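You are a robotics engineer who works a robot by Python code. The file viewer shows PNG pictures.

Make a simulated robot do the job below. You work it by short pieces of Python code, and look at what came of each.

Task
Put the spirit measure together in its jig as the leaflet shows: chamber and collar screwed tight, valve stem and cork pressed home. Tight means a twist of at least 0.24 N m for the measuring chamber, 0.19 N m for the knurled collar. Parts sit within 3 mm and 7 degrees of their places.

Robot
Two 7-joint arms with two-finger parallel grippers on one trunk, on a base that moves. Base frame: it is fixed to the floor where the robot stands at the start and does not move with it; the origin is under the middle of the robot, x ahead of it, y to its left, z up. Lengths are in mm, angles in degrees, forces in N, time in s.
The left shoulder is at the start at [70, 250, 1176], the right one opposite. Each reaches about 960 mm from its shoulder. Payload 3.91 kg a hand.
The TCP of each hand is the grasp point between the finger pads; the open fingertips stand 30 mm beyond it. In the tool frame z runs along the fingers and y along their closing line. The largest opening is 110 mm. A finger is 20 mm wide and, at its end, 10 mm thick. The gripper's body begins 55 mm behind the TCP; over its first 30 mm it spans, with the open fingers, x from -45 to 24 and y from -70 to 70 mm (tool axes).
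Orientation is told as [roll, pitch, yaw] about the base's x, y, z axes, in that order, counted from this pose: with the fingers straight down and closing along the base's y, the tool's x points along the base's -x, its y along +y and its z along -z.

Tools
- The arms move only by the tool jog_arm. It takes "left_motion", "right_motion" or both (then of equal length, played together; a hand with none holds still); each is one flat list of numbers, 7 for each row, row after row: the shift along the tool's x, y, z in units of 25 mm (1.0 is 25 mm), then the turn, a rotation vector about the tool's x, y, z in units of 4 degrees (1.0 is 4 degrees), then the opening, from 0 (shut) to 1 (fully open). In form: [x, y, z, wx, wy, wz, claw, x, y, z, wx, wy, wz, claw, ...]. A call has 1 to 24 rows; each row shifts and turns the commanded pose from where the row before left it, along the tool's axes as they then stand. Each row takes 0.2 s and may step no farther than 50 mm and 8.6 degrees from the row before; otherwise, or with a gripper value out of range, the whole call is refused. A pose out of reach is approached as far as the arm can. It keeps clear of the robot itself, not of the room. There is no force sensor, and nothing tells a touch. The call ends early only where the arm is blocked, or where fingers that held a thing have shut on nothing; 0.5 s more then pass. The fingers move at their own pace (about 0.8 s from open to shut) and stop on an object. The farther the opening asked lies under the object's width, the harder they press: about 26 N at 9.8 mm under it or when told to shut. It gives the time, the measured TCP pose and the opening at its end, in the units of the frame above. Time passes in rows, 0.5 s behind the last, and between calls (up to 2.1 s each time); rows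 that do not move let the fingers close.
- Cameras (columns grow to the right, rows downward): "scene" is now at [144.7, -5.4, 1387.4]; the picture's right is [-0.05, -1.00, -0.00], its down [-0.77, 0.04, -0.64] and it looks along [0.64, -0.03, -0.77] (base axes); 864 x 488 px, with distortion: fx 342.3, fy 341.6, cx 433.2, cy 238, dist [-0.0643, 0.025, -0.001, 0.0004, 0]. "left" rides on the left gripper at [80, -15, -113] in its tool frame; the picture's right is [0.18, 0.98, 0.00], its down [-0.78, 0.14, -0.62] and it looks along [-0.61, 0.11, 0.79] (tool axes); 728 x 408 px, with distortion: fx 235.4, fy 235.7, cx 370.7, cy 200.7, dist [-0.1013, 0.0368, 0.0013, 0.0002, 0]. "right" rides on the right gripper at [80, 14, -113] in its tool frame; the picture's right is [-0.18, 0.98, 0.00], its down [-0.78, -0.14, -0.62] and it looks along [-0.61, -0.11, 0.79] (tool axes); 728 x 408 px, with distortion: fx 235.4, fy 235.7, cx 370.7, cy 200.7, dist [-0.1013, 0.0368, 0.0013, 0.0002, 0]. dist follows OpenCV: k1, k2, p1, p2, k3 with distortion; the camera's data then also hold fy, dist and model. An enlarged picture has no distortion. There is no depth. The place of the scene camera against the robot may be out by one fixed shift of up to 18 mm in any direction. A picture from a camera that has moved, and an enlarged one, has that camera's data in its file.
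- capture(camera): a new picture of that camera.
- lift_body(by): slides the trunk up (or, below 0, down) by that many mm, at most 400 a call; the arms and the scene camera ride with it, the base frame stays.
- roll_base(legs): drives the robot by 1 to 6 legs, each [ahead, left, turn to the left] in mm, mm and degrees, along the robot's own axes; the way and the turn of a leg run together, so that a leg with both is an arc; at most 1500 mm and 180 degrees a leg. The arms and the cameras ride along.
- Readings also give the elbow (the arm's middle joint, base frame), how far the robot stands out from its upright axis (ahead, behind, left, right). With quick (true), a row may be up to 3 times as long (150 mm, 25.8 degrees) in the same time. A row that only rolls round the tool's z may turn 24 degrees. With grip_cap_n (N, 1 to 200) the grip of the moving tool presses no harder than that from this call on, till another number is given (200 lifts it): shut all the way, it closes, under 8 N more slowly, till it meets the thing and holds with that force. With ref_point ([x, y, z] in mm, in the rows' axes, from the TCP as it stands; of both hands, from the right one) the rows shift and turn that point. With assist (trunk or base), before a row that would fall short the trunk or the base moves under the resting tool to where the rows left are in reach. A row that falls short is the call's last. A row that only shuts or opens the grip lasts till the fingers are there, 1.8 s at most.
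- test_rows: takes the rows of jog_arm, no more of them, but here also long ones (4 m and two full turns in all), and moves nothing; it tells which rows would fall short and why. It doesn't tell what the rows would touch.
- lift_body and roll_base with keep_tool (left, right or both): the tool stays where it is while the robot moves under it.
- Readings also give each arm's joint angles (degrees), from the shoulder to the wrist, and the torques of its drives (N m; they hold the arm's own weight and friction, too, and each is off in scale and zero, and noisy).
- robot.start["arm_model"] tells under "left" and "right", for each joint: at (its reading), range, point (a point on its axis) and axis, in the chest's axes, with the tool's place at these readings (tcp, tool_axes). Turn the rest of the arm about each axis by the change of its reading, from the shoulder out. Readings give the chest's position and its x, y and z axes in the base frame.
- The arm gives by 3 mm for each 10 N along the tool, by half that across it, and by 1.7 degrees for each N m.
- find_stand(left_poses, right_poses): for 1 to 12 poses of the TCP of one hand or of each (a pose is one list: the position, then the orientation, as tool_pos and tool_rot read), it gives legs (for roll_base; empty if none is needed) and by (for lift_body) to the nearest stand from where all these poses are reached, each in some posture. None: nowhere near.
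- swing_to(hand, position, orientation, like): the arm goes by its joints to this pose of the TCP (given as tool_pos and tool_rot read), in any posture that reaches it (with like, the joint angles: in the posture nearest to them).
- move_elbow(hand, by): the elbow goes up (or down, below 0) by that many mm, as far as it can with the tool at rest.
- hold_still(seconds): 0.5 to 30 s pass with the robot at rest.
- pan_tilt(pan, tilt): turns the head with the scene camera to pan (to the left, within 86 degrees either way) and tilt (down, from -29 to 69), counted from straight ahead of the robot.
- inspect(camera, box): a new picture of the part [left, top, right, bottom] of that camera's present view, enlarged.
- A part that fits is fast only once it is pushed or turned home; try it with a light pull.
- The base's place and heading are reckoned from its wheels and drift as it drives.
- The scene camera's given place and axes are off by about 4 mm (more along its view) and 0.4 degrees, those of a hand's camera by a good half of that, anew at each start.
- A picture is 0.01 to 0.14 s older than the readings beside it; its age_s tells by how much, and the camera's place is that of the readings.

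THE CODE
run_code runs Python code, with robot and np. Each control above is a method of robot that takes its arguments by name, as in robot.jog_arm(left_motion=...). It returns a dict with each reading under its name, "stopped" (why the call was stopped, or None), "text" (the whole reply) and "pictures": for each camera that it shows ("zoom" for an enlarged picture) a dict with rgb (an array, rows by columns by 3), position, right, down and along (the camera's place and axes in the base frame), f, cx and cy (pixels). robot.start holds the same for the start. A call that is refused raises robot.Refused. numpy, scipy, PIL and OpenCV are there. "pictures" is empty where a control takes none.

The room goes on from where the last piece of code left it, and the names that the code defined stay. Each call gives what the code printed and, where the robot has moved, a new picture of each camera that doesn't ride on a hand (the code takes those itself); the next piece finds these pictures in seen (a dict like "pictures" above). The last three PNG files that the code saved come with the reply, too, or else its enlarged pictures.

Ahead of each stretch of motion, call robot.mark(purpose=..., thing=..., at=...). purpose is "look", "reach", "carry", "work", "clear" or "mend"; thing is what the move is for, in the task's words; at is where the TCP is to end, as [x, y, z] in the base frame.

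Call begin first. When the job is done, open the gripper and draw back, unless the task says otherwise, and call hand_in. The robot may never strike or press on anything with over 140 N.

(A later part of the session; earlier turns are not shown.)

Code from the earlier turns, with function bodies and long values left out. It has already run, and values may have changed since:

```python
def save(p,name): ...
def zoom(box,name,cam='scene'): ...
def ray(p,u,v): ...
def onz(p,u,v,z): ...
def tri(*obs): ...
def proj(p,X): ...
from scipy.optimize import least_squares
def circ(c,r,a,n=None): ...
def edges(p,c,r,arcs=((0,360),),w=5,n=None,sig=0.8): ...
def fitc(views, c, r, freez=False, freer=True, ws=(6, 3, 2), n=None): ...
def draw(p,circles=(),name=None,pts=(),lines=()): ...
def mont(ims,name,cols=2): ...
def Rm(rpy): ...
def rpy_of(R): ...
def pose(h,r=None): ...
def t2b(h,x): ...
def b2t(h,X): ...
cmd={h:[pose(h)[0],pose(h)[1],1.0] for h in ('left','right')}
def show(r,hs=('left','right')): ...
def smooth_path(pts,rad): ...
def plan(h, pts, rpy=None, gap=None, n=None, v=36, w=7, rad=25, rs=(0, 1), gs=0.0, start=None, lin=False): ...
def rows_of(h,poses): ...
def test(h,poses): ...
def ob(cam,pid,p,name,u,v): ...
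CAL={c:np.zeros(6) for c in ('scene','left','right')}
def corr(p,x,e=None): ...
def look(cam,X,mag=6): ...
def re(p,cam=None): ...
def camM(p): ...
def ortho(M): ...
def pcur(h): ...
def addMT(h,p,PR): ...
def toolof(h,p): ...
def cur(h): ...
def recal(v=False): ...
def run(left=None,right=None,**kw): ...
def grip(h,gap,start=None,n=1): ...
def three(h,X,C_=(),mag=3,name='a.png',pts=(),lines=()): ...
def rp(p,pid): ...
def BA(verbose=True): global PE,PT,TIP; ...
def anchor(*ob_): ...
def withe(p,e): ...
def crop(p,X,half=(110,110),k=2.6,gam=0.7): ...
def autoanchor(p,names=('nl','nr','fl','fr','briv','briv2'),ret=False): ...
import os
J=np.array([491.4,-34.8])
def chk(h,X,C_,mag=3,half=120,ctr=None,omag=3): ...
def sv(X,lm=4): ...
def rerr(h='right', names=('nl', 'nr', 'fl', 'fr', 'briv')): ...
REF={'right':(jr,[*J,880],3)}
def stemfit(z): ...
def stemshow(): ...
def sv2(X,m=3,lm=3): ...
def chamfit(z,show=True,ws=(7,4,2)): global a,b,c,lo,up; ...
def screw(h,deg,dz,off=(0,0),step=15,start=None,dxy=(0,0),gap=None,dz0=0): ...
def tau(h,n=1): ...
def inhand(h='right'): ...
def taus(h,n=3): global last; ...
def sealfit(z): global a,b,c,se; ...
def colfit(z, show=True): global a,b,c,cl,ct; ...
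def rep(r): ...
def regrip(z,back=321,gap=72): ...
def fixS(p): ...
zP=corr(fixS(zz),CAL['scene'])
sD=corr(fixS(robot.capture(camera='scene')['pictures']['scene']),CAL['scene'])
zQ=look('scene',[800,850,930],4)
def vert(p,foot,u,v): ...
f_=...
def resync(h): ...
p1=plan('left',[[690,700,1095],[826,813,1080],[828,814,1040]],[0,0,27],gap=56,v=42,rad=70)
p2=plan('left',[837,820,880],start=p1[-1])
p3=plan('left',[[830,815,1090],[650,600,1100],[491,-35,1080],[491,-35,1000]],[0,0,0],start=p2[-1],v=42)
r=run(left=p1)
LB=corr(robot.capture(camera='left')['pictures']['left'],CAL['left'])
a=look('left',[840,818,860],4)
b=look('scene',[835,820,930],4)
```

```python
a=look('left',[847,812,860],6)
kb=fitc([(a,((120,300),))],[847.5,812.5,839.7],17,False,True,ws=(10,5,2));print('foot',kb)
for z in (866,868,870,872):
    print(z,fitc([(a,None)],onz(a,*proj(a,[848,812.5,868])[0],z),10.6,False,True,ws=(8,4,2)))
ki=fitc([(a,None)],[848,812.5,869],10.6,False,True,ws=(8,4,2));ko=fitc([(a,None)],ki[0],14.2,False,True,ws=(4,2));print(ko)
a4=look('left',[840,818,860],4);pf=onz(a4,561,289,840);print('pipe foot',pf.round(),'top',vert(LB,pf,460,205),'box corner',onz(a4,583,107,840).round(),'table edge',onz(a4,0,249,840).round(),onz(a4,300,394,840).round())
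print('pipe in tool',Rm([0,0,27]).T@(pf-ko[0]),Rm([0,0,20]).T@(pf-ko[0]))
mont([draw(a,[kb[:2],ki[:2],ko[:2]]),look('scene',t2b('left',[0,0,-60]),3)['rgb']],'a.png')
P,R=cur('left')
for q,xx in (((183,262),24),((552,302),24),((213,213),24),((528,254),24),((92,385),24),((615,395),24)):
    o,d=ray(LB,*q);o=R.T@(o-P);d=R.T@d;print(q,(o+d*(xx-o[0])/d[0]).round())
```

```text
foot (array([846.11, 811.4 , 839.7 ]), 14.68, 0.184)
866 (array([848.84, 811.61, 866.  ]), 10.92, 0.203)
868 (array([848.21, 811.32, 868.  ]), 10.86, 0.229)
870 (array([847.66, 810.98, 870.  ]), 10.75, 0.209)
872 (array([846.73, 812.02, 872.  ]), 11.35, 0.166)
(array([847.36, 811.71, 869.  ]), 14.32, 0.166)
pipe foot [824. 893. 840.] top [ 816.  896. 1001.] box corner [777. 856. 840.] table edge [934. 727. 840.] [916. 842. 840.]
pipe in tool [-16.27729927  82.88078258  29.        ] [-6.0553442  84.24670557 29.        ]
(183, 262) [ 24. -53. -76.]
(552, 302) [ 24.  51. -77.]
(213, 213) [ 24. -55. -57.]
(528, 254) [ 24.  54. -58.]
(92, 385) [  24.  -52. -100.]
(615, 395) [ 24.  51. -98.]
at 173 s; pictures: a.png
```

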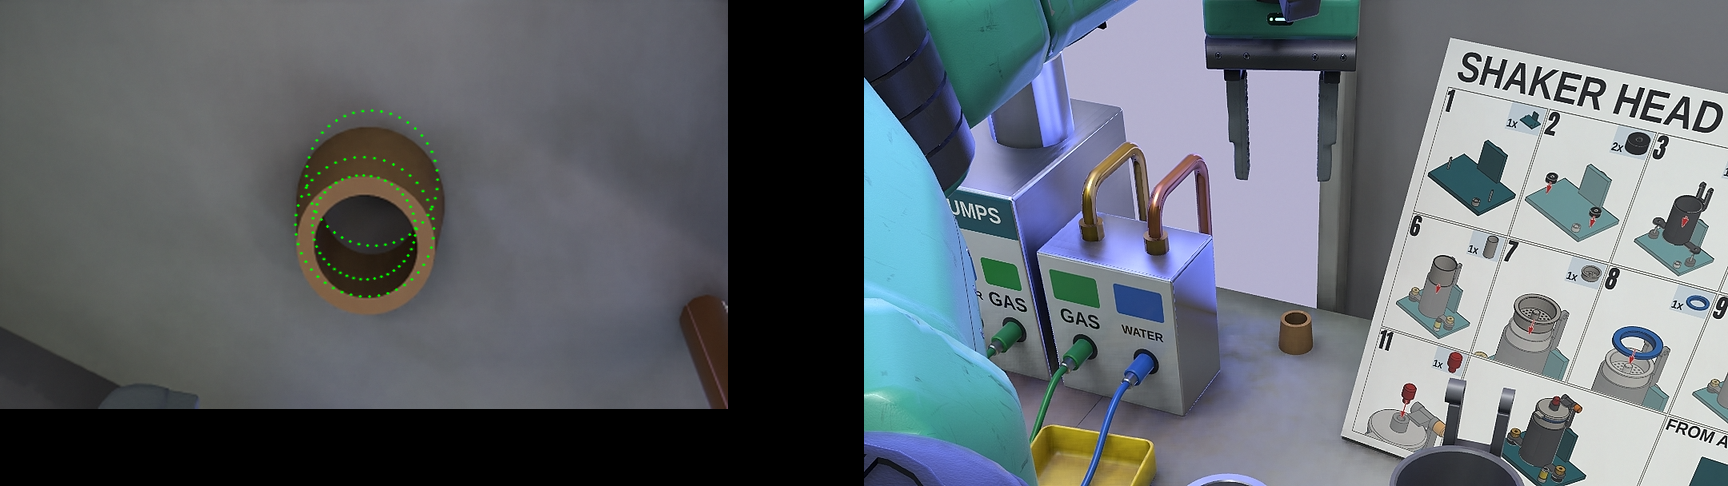

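```python
ko=fitc([(a,None)],onz(a,366,245,869),14.2,False,True,ws=(5,3,2));print(ko)
kb=fitc([(a,((120,300),))],[*ko[0][:2],839.7],17,False,True,ws=(6,4,2));print('foot',kb)
K=ko[0]
robot.mark(purpose='reach',thing='cork',at=[K[0],K[1],912])
p1=plan('left',[[K[0]-1,K[1]-0.5,1000],[K[0]-1,K[1]-0.5,914]],[0.2,0.1,21],v=26,rad=20,rs=(0,0.5));print(test('left',p1))
r=run(left=p1)
a=look('left',K-[0,0,10],5);b=look('scene',K+[0,0,50],4)
ko=fitc([(a,None)],K,14.2,False,False,ws=(14,8,4,2));ko=fitc([(a,None)],ko[0],14.2,False,True,ws=(4,2));print(ko)
kb=fitc([(a,((120,290),))],[*ko[0][:2],839.7],17,False,True,ws=(8,4,2));print('foot',kb)
mont([draw(a,[ko[:2],kb[:2]]),b['rgb']],'a.png')
```

```text
(array([850.31, 814.13, 869.  ]), 14.43, 0.031)
foot (array([850.68, 814.34, 839.7 ]), 16.78, 0.025)
every row is in reach
t 175.7 stopped None chest [-0.7, 384.8, 1174.6]
left [848.9, 812.6, 912.4] [0.3, 0.1, 21.0] gap 55.6 q [74.6, 77.5, -81.0, 52.7, -89.1, 83.2, -152.2] tau [17.02, 7.67, 7.22, 0.34, -0.1, 0.0, -0.01] el [477.5, 834.9, 1148.0]
left err [-0.41 -1.03 -1.6 ] [ 0.09  0.04 -0.  ]
left now [848.54 812.15 913.31] [ 0.21  0.04 21.05] err [-0.77 -1.48 -0.69]
(array([850.58, 813.51, 869.  ]), 14.44, 0.026)
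foot (array([851.08, 813.74, 839.7 ]), 16.82, 0.008)
at 176 s; pictures: scene, a.png
```

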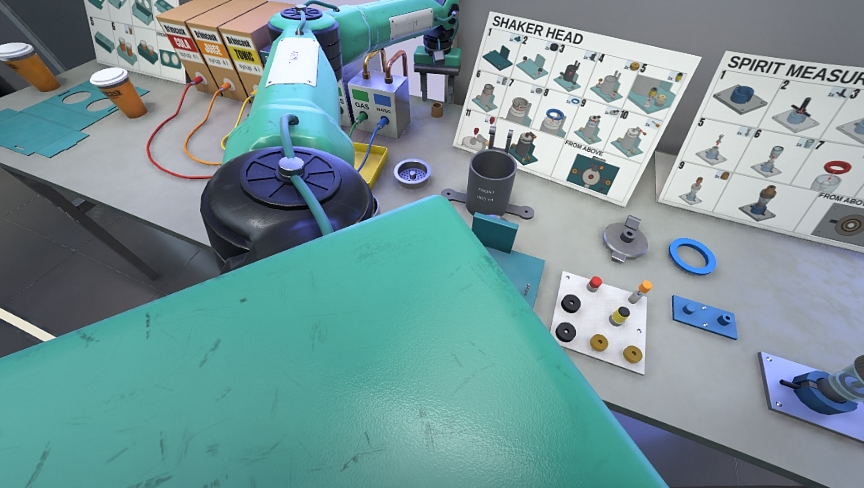

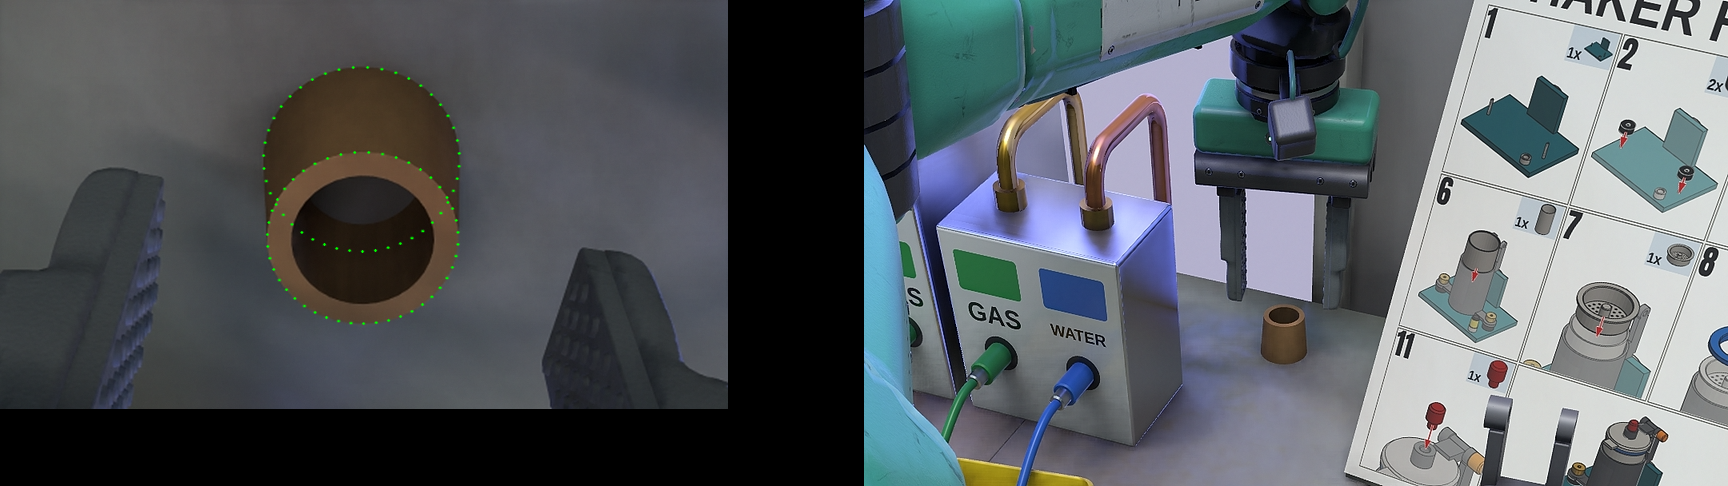

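```python
robot.mark(purpose='reach',thing='cork',at=[851,813.7,877])
P0=cmd['left'][0]
p1=plan('left',[P0[0]+1.7,P0[1]+0.9,877.5],[0,0.05,21],v=14)
r=run(left=p1+grip('left',0,p1[-1]))
a=look('left',K-[0,0,10],5);b=look('scene',K+[0,0,50],4)
P,R=toolof('left',a)
ki=fitc([(a,None)],[851,813.7,868],10.7,False,False,ws=(14,8,4,2));ki=fitc([(a,None)],ki[0],10.7,False,True,ws=(4,2));print(ki,R.T@(ki[0]-P))
kb=fitc([(a,((140,270),))],[*ki[0][:2],839.7],16.8,False,False,ws=(8,4,2));print('foot',kb,R.T@(kb[0]-P))
k_in0=inhand('left')
mont([draw(a,[ki[:2],kb[:2]]),b['rgb']],'a.png')
```

```text
t 177.5 stopped None chest [-0.6, 384.8, 1174.6]
left [850.7, 812.1, 877.1] [-0.1, 0.4, 21.0] gap 30.2 q [70.7, 75.7, -81.3, 49.7, -86.7, 79.3, -153.8] tau [18.33, 9.03, 7.09, 0.34, -0.11, 0.12, -0.06] el [484.0, 828.3, 1138.0]
left err [-0.31 -2.43 -0.4 ] [-0.22  0.29  0.  ]
left now [850.34 812.65 877.41] [-0.13  0.33 21.07] err [-0.67 -1.88 -0.09]
(array([850.97, 812.61, 868.  ]), 10.84, 0.033) [-0.62877849 -0.24505861  9.41076057]
foot (array([850.9 , 812.89, 839.7 ]), 16.8, 0.027) [-0.82635126  0.10476729 37.70938045]
at 177 s; pictures: scene, a.png
```

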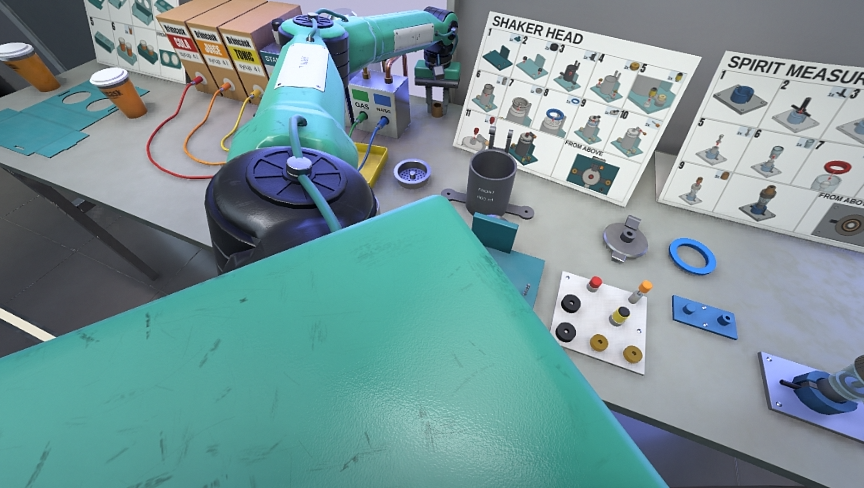

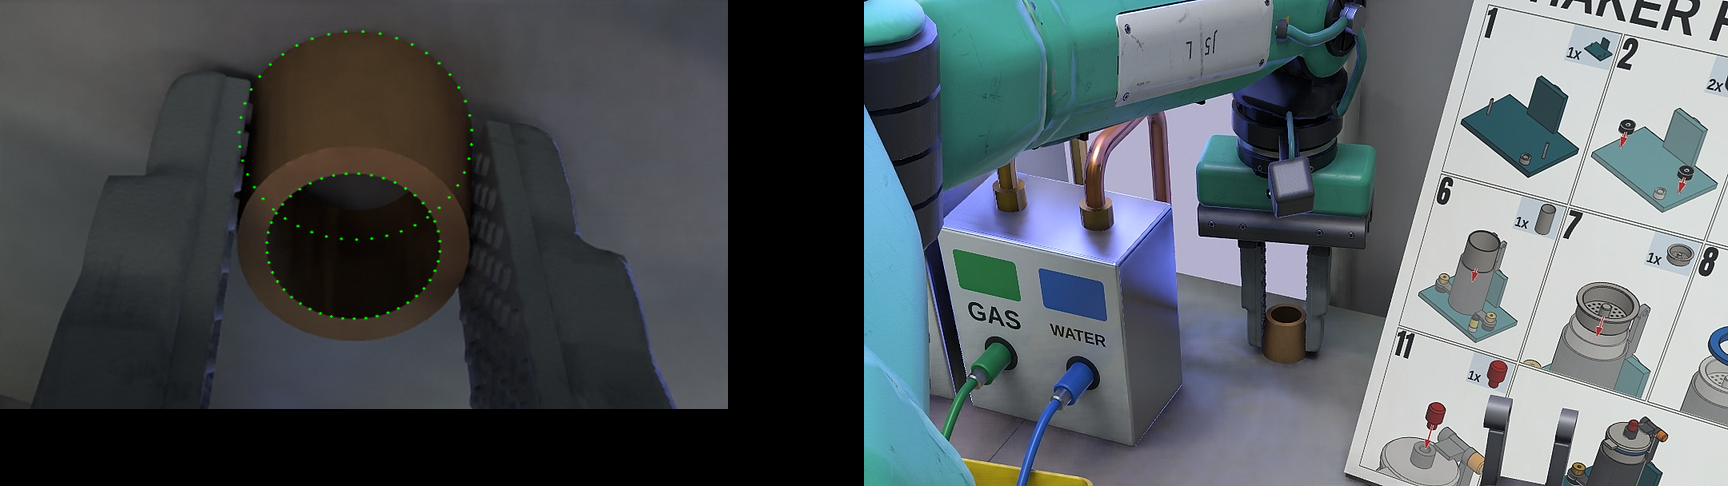

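```python
jr=look('right',[*J,900],2.5); save(jr,'b.png'); print(proj(jr,[PT[k] for k in ('nl','nr','fl','fr')]).round(1))
robot.mark(purpose='carry',thing='cork',at=[495,-35,1050])
P0=cmd['left'][0]
p1=plan('left',[[P0[0]-2,P0[1],1080],[690,690,1088],[496,-35,1075],[496,-35,1052]],[0,0.05,-5],v=40,rad=55,rs=(0.3,0.95));print(len(p1),test('left',p1))
print([p[0].round() for p in p1[6:16]])
r=run(left=p1)
last=robot.pan_tilt(pan=-14,tilt=40)
a=look('left',[*J,900],2.2);b=look('scene',[*J,935],5);c=look('right',[*J,930],2.2)
mont([draw(x,pts=[PT[k] for k in ('nl','nr','fl','fr','briv','briv2')]) for x in (a,b,c)]+[np.vstack([k_in0[::2,::2],inhand('left')[::2,::2]])],'a.png')
os.remove('b.png')
```

```text
[[397.   61. ]
 [210.  179.5]
 [421.8 163.8]
 [249.3 260.3]]
39 every row is in reach
[array([ 850.,  815., 1008.]), array([ 849.,  814., 1036.]), array([ 841.,  808., 1063.]), array([ 820.,  792., 1080.]), array([ 794.,  772., 1083.]), array([ 767.,  750., 1084.]), array([ 739.,  728., 1086.]), array([ 712.,  704., 1087.]), array([ 690.,  673., 1087.]), array([ 676.,  637., 1087.])]
t 187.4 stopped None chest [-0.9, 381.8, 1173.3]
left [497.5, -35.2, 1051.4] [-0.1, 0.2, -5.0] gap 30.2 q [93.3, 0.3, -83.6, 65.1, -89.7, 96.8, -88.2] tau [32.67, 0.8, 8.61, -0.01, -0.07, 0.04, -0.12] el [515.2, 335.9, 1199.3]
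left err [ 1.5 -0.2 -0.6] [-0.09  0.16  0.  ]
left now [ 496.04  -34.57 1051.47] [-0.1   0.22 -4.93] err [ 0.04  0.43 -0.53]
at 189 s; pictures: scene, a.png
```

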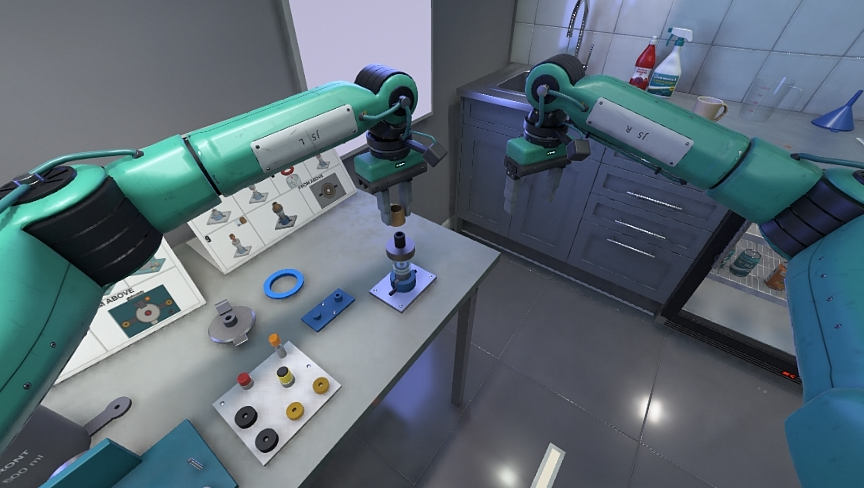

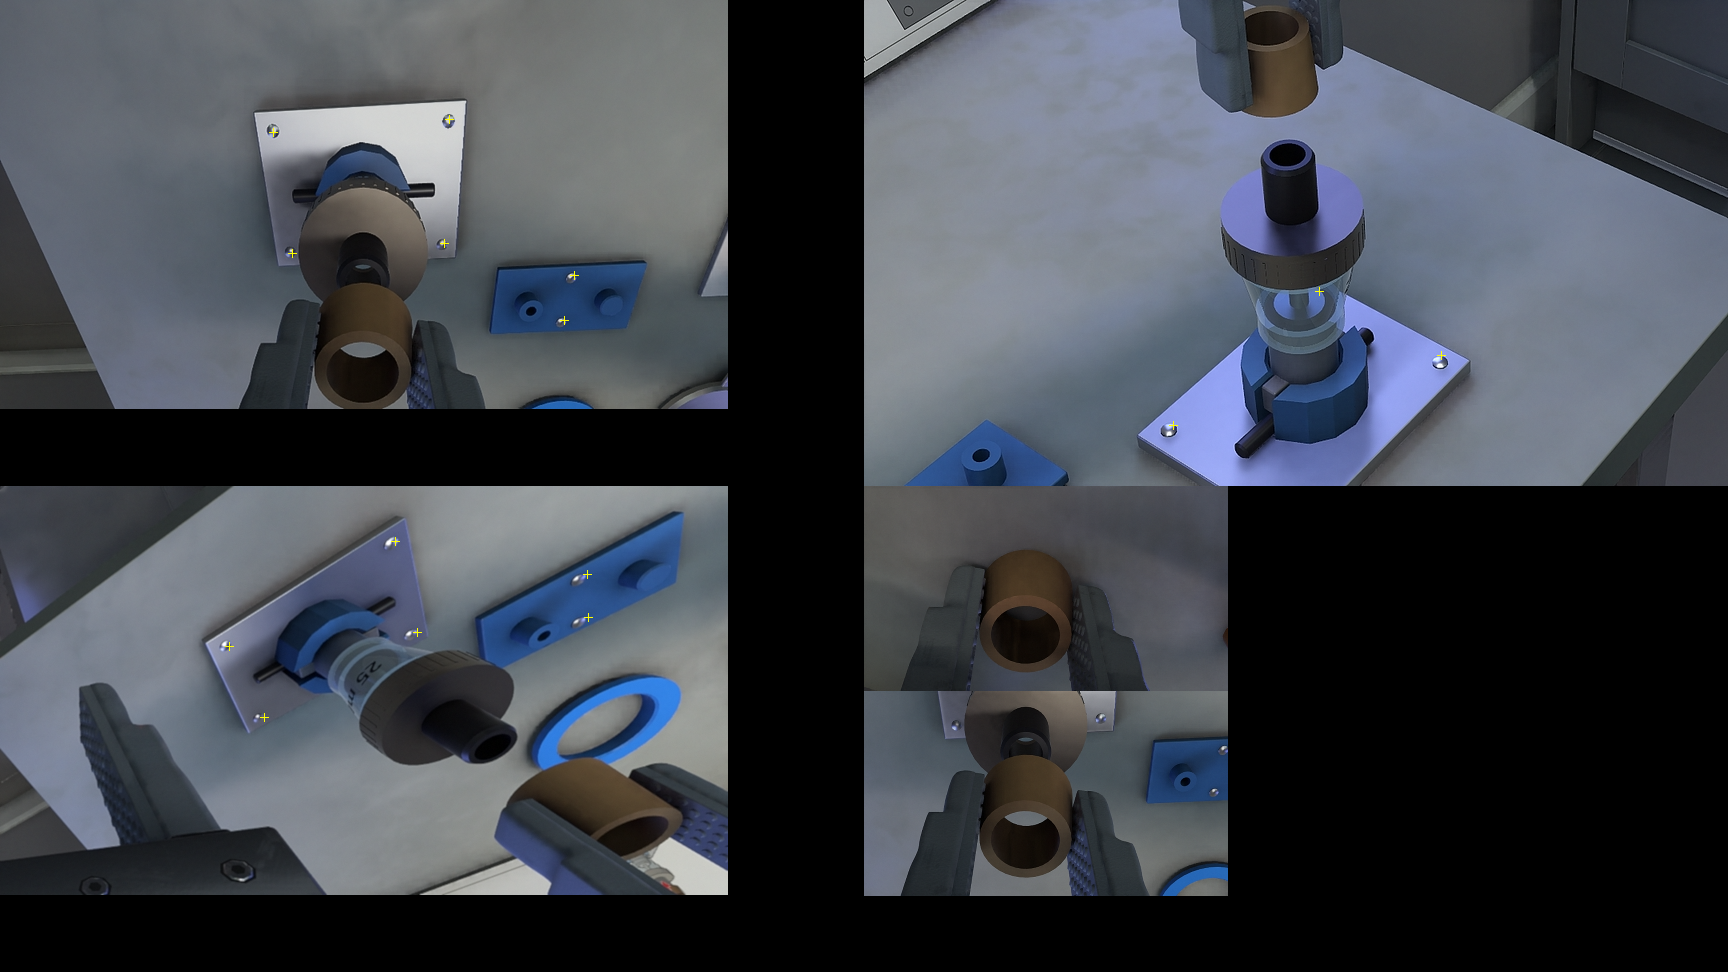

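```python
def anchor(*ob_,e0=None,sg=None):
    cam=ob_[0][0]['_cam']; sg=np.array(sg if sg is not None else ([.25]*3+[.03]*3 if cam=='scene' else [.6]*3+[.1]*3)); e0=E0.get(cam,np.zeros(6)) if e0 is None else e0
    def res(e): return np.r_[np.concatenate([proj(corr(p['_raw'],CAL[cam],e),PT[n] if isinstance(n,str) else n)[0]-[u,v] for p,n,u,v in ob_])/0.6,(e-e0)/sg]
    s=least_squares(res,e0); print(cam,'pose err',s.x.round(2),'res',np.abs(s.fun[:-6]*.6).max().round(1)); return s.x
E0={}
wide=[3,3,.8,.15,.15,.7]
E0['left']=anchor((a,'nr',273,130.5),(a,'nl',448.5,121),(a,'fr',290.5,252.5),(a,'fl',442,244.5),(a,'briv',571,277.5),(a,'briv2',561,322),sg=wide)
E0['right']=anchor((c,'nr',225.5,646-486),(c,'nl',390.5,543.5-486),(c,'fr',259,717.5-486),(c,'fl',410.5,635-486),(c,'briv',578,579.5-486),(c,'briv2',579,622.5-486),sg=wide)
E0['scene']=anchor((b,'fl',1168.5-864,430),(b,'nr',1440-864,362),sg=[4,4,3,.3,.3,.7])
def autoanchor(p,names=('nl','nr','fl','fr','briv','briv2','wriv'),ret=False,sg=None,more=()):
    o=[]
    for q in (p,*more):
        q=withe(q,E0[p['_cam']]);H,W=q['rgb'].shape[:2]
        for n in names:
            u,v=proj(q,PT[n])[0]
            if not(20<u<W-20 and 20<v<H-20): continue
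            try: cc,rr,m=fitc([(q,None)],PT[n],3.7,ws=(5,3,2))
            except Exception: continue
            if m<0.2 and abs(rr-3.7)<0.5 and np.linalg.norm(cc-PT[n])<3: o.append((q,n,*proj(q,cc)[0]))
    print([x[1] for x in o],end=' ')
    e=anchor(*o,sg=sg) if o else E0[p['_cam']]
    return e if ret else withe(p,e)
E0['scene']=autoanchor(look('scene',[*J,850]),ret=True,sg=[4,4,3,.3,.3,.7],more=[look('scene',PT['briv']),look('scene',PT['wriv'])])
E0['left']=autoanchor(look('left',[*J,850],4),ret=True,more=[look('left',PT['briv'],5)])
REF['right']=(withe(look('right',[500,20,850],3),E0['right']),[500,20,850],3)
def views(z):
    global a,b,c
    X=np.array([*J,z])
    a=withe(look('left',X,4),autoanchor(look('left',[*J,850],4),ret=True,more=[look('left',PT['briv'],5)]))
    b=withe(look('scene',X),autoanchor(look('scene',[*J,850]),ret=True,more=[look('scene',PT['briv'])]))
    c=withe(look('right',X,4),rerr('right',('nl','nr','fl','fr','briv','briv2')))
views(1000)
TT=fitc([(a,((100,260),)),(b,None),(c,None)],[490.5,-34.7,985.8],6.9,True,ws=(6,3,2));print('tube',TT)
CD=fitc([(a,((70,280),)),(b,((10,260),)),(c,((100,330),))],[490.8,-34.7,959.2],28.2,True,ws=(6,3,2));print('collar top',CD)
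def corkfit(guess=None):
    global kb,kt
    P,R=toolof('left',a); g=P+R@[-.8,.1,37.7]+E0['left'][:3] if guess is None else np.array(guess)
    kb=fitc([(a,((125,230),)),(b,((125,215),)),(c,((130,230),))],g,16.8,True,False,ws=(8,4,2));print('cork foot',kb)
    kt=fitc([(a,None),(b,((130,350),))],kb[0]+[0,0,28.2],10.8,True,False,ws=(6,4,2));print('cork top',kt)
    mont([draw(crop(x,kb[0],(hh,hh),288/hh),[kb[:2],kt[:2],TT[:2],CD[:2]]) for x,hh in zip((a,b,c),(190,170,200))],'a.png',3)
corkfit()
```

```text
left pose err [-0.29  0.56  0.21  0.03  0.    0.76] res 0.7
right pose err [ 2.07 -0.13  0.76  0.11 -0.06  0.78] res 0.5
scene pose err [ 0.82 -4.34 -1.18 -0.27  0.09  0.52] res 0.3
['nl', 'nr', 'fl', 'nl', 'fl', 'briv', 'briv2', 'wriv'] scene pose err [-1.56 -7.87 -0.52 -0.08  0.01  0.88] res 0.6
['nl', 'nr', 'fl', 'fr', 'fl', 'briv', 'briv2'] left pose err [-0.24  0.77  0.09  0.01  0.01  0.84] res 0.5
['nl', 'nr', 'fl', 'fr', 'fl', 'briv', 'briv2'] left pose err [-0.24  0.83  0.08 -0.    0.01  0.86] res 0.5
['nl', 'nr', 'fl', 'nl', 'fl', 'briv', 'briv2'] scene pose err [-1.62 -7.83 -0.46 -0.08  0.01  0.89] res 0.7
['nl', 'nr', 'fl', 'fr', 'briv', 'briv2'] right pose err [ 2.05 -0.01  0.76  0.1  -0.04  0.75] res 0.4
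tube (array([491.47, -34.72, 984.84]), 6.8, 0.091)
collar top (array([491.51, -34.77, 957.76]), 27.95, 0.118)
cork foot (array([ 496.38,  -34.19, 1013.87]), 16.8, 0.095)
cork top (array([ 496.55,  -34.59, 1041.63]), 10.8, 0.07)
at 189 s; pictures: a.png
```

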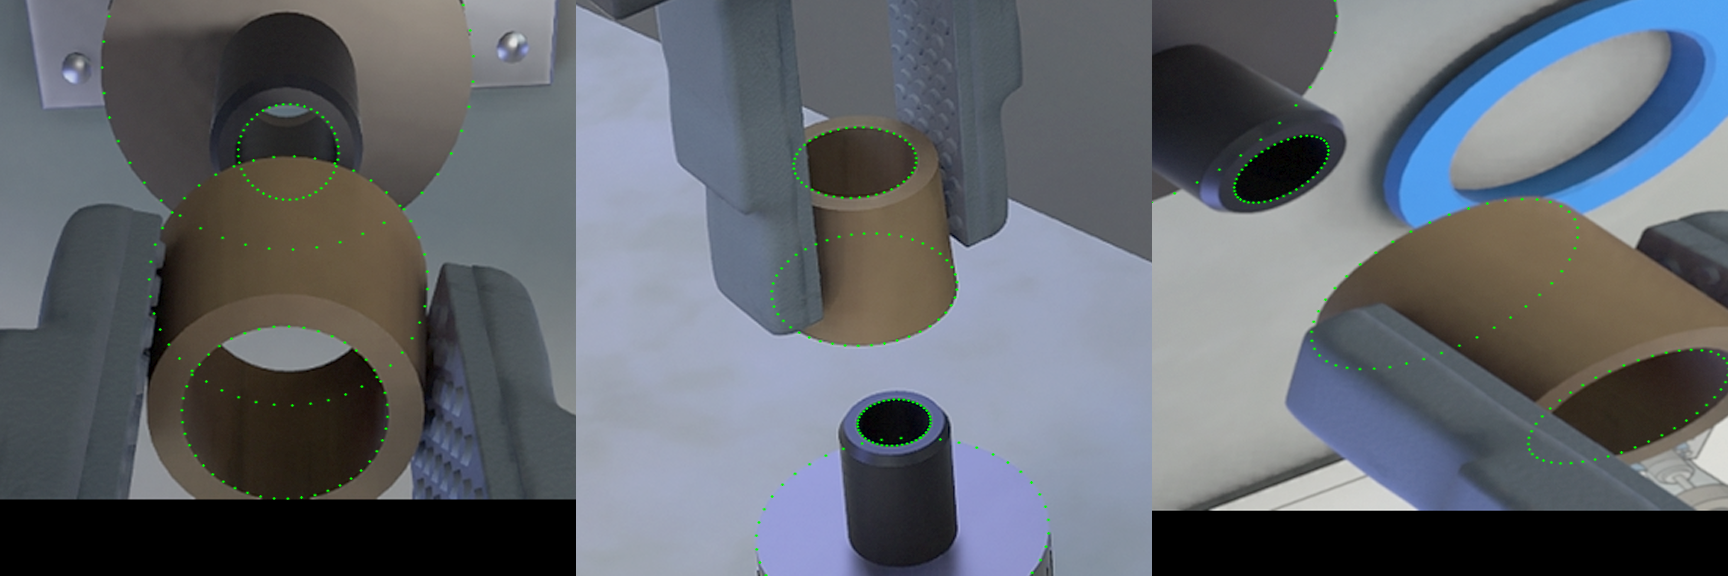

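```python
robot.mark(purpose='carry',thing='cork',at=[491.6,-35.4,1026])
r=run(left=plan('left',[[491.6,-35.4,1038],[491.6,-35.4,1026]],n=5,rad=5))
views(990);corkfit()
```

```text
t 190.6 stopped None chest [-1.0, 381.6, 1173.3]
left [489.8, -37.5, 1027.9] [0.0, 0.2, -5.0] gap 30.2 q [91.5, 0.4, -84.7, 66.2, -90.8, 95.1, -87.3] tau [32.22, 0.48, 8.18, 0.82, -0.17, -0.07, -0.1] el [518.2, 333.2, 1188.1]
left err [-1.8 -2.1  1.9] [0.01 0.15 0.  ]
left now [ 490.57  -35.96 1027.21] [-0.17  0.19 -4.96] err [-1.03 -0.56  1.21]
['nl', 'nr', 'fl', 'fr', 'briv', 'briv2'] left pose err [-0.11  1.57  0.07  0.05  0.01  0.86] res 0.4
['nl', 'nr', 'fl', 'nl', 'fl', 'briv', 'briv2'] scene pose err [-1.63 -7.81 -0.48 -0.07  0.01  0.89] res 0.8
['nl', 'nr', 'fl', 'fr', 'briv', 'briv2'] right pose err [ 2.09 -0.1   0.77  0.1  -0.06  0.76] res 0.4
cork foot (array([491.12, -34.64, 989.44]), 16.8, 0.063)
cork top (array([ 491.13,  -34.85, 1017.64]), 10.8, 0.09)
at 191 s; pictures: scene, a.png
```

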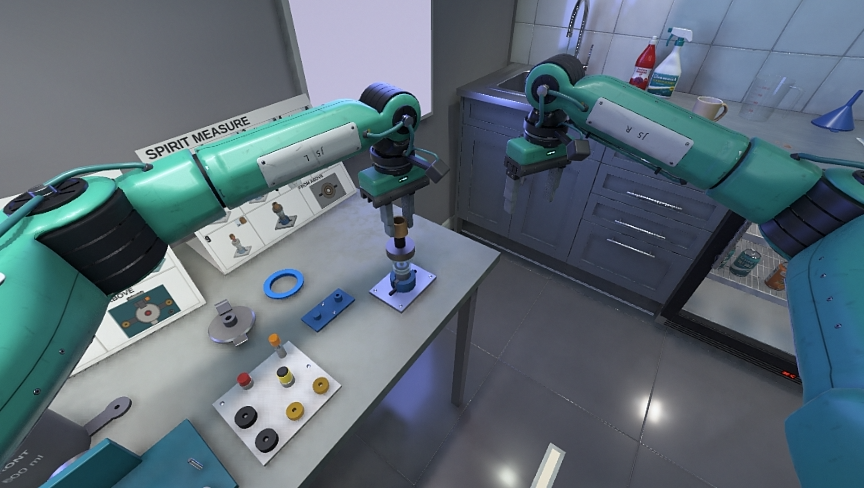

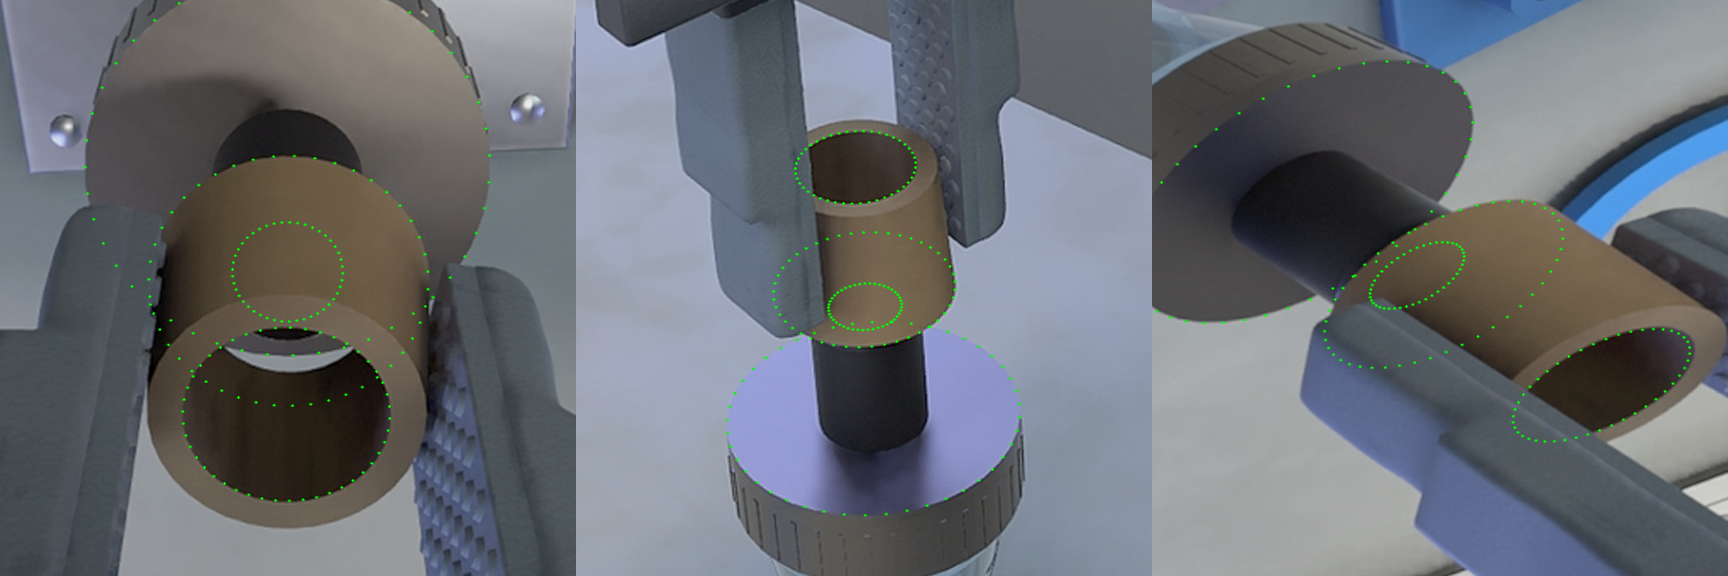

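```python
robot.mark(purpose='carry',thing='cork',at=[491.6,-35.4,1014])
r=run(left=plan('left',[491.6,-35.4,1014],n=5))
views(985);corkfit()
```

```text
t 192.1 stopped None chest [-0.9, 381.7, 1173.3]
left [492.3, -37.7, 1014.2] [0.0, 0.2, -5.0] gap 30.2 q [90.6, 0.4, -85.3, 66.1, -91.4, 94.2, -87.5] tau [32.06, 0.61, 8.29, 1.19, -0.15, 0.01, -0.04] el [517.1, 338.4, 1178.5]
left err [ 0.7 -2.3  0.2] [0.01 0.15 0.  ]
left now [ 491.98  -36.52 1013.91] [-0.17  0.19 -4.93] err [ 0.38 -1.12 -0.09]
['nl', 'nr', 'fr', 'briv', 'briv2'] left pose err [-0.28  1.77  0.6   0.08 -0.    0.82] res 0.5
['nl', 'nr', 'fl', 'nl', 'fl', 'briv', 'briv2'] scene pose err [-1.61 -7.8  -0.48 -0.07  0.01  0.89] res 0.7
['nl', 'nr', 'fl', 'fr', 'briv', 'briv2'] right pose err [ 2.09 -0.08  0.78  0.1  -0.06  0.76] res 0.4
cork foot (array([492.45, -34.89, 976.44]), 16.8, 0.089)
cork top (array([ 492.5 ,  -35.18, 1004.71]), 10.8, 0.094)
at 192 s; pictures: scene, a.png
```

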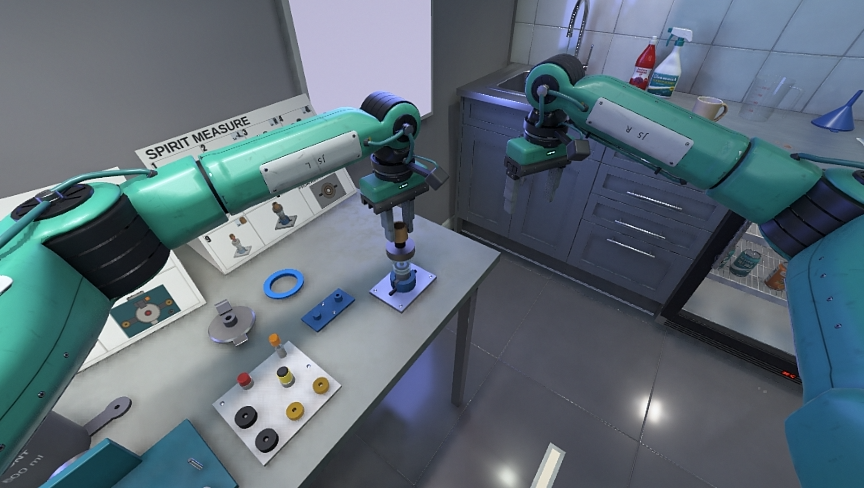

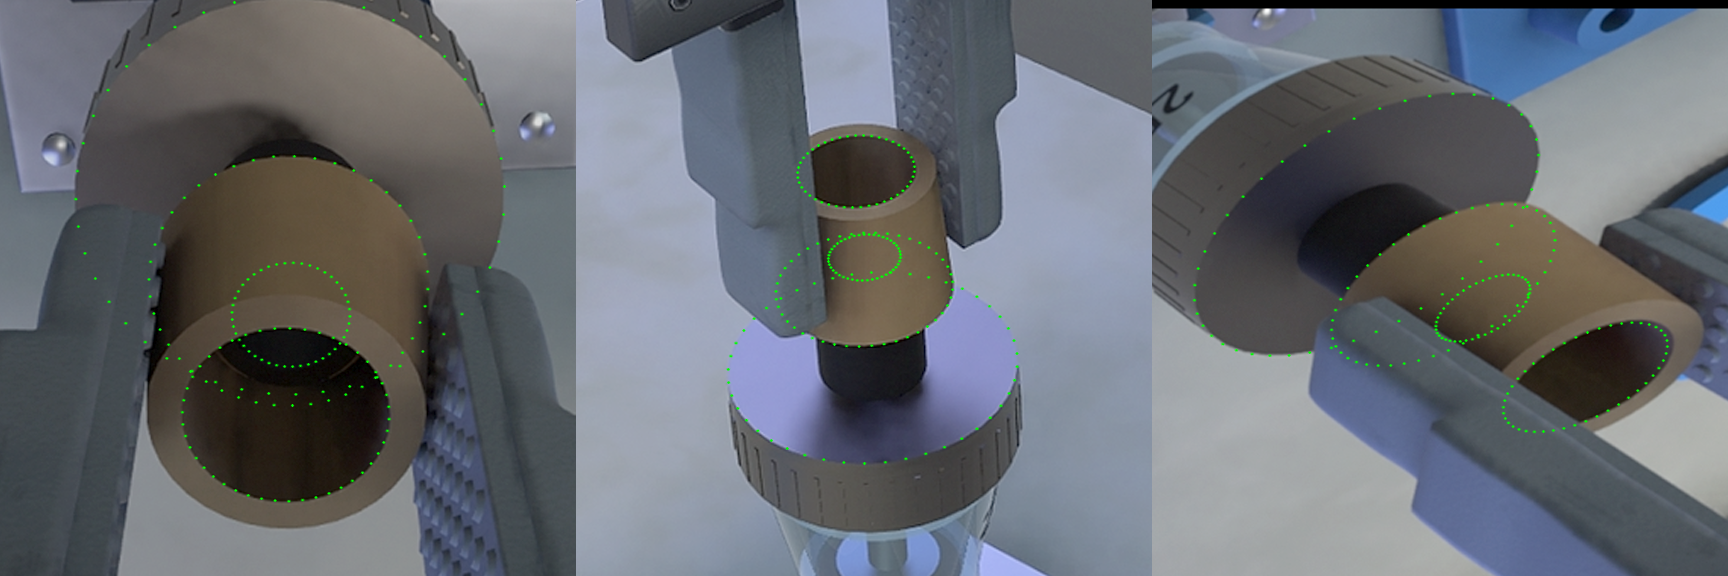

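```python
robot.mark(purpose='work',thing='cork',at=[491.1,-35.3,995])
r=run(left=plan('left',[491.1,-35.3,986.5],n=9))
views(970);corkfit([491.5,-34.8,958.3])
```

```text
t 194.1 stopped None chest [-2.2, 382.6, 1173.6]
left [490.4, -36.0, 993.1] [-0.3, 0.0, -5.1] gap 30.6 q [88.9, 0.5, -86.3, 66.5, -92.6, 92.4, -87.4] tau [22.29, 0.1, 2.79, 1.17, -0.06, 0.02, 0.04] el [518.2, 338.4, 1168.5]
left err [-0.7 -0.7  6.6] [-0.3  -0.02 -0.1 ]
left now [490.53 -35.52 993.97] [-0.33  0.11 -5.05] err [-0.57 -0.22  7.47]
['nl', 'nr', 'fl', 'fr', 'briv', 'briv2'] left pose err [-0.31  1.11 -0.29 -0.    0.02  0.82] res 0.7
['nl', 'nr', 'fl', 'nl', 'fl', 'briv', 'briv2'] scene pose err [-1.64 -7.8  -0.46 -0.07  0.01  0.89] res 0.7
['nl', 'nr', 'fl', 'fr', 'briv', 'briv2'] right pose err [ 1.7   0.07  0.43  0.1  -0.    0.74] res 0.3
cork foot (array([491.05, -34.72, 956.98]), 16.8, 0.126)
cork top (array([491.06, -34.77, 985.15]), 10.8, 0.099)
at 194 s; pictures: scene, a.png
```

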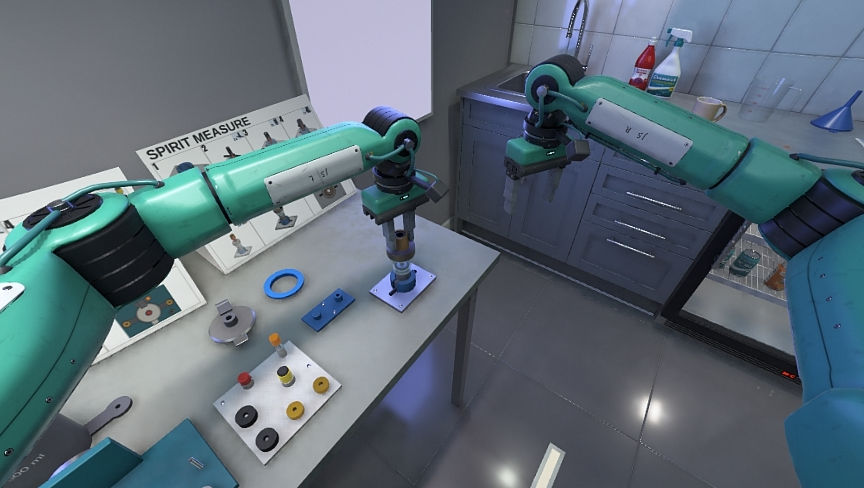

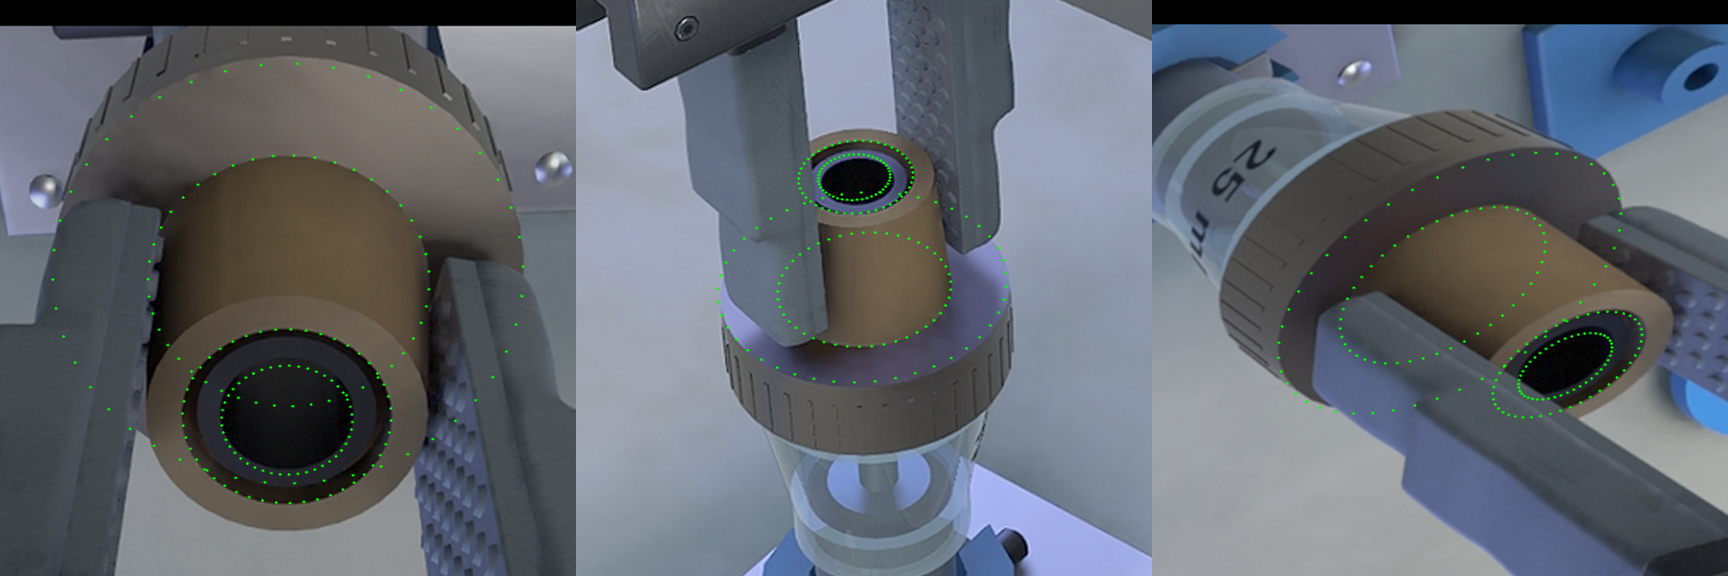

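```python
before=[look('scene',[*J,920],5),look('right',[*J,920],2.5)]
robot.mark(purpose='work',thing='cork',at=[491.1,-35.3,997.5])
r=run(left=plan('left',[491.2,-35.3,997],n=4))
views(972);corkfit([491.3,-34.8,961])
print('collar top',fitc([(a,((130,240),)),(b,((100,230),)),(c,((120,300),))],[491.3,-34.7,961],28,True,ws=(12,6,2)))
after=[look('scene',[*J,920],5),look('right',[*J,920],2.5)]
mont([crop(x,[*J,920],(230,200),1.8)['rgb'] for x in before+after],'b.png')
```

```text
t 195.3 stopped None chest [-2.0, 381.4, 1173.8]
left [491.6, -37.1, 996.8] [-0.2, 0.2, -5.1] gap 30.6 q [89.3, 0.6, -86.1, 66.6, -92.2, 92.9, -87.2] tau [33.81, -0.06, 9.23, 1.23, -0.2, -0.02, -0.07] el [521.5, 339.5, 1171.8]
left err [ 0.4 -1.8 -0.2] [-0.19  0.17 -0.1 ]
left now [491.18 -35.7  997.24] [-0.07  0.3  -4.93] err [-0.02 -0.4   0.24]
['nl', 'nr', 'fl', 'fr', 'briv', 'briv2'] left pose err [-0.58  1.3  -0.33 -0.03  0.04  0.81] res 0.7
['nl', 'nr', 'fl', 'nl', 'fl', 'briv', 'briv2'] scene pose err [-1.61 -7.81 -0.48 -0.07  0.01  0.89] res 0.7
['nl', 'nr', 'fl', 'fr', 'briv', 'briv2'] right pose err [ 1.84 -0.47  0.38  0.05 -0.02  0.72] res 0.2
cork foot (array([491.35, -34.55, 960.42]), 16.8, 0.114)
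cork top (array([491.34, -34.7 , 988.69]), 10.8, 0.1)
collar top (array([490.84, -34.46, 960.69]), 27.81, 0.118)
at 195 s; pictures: scene, a.png, b.png
```

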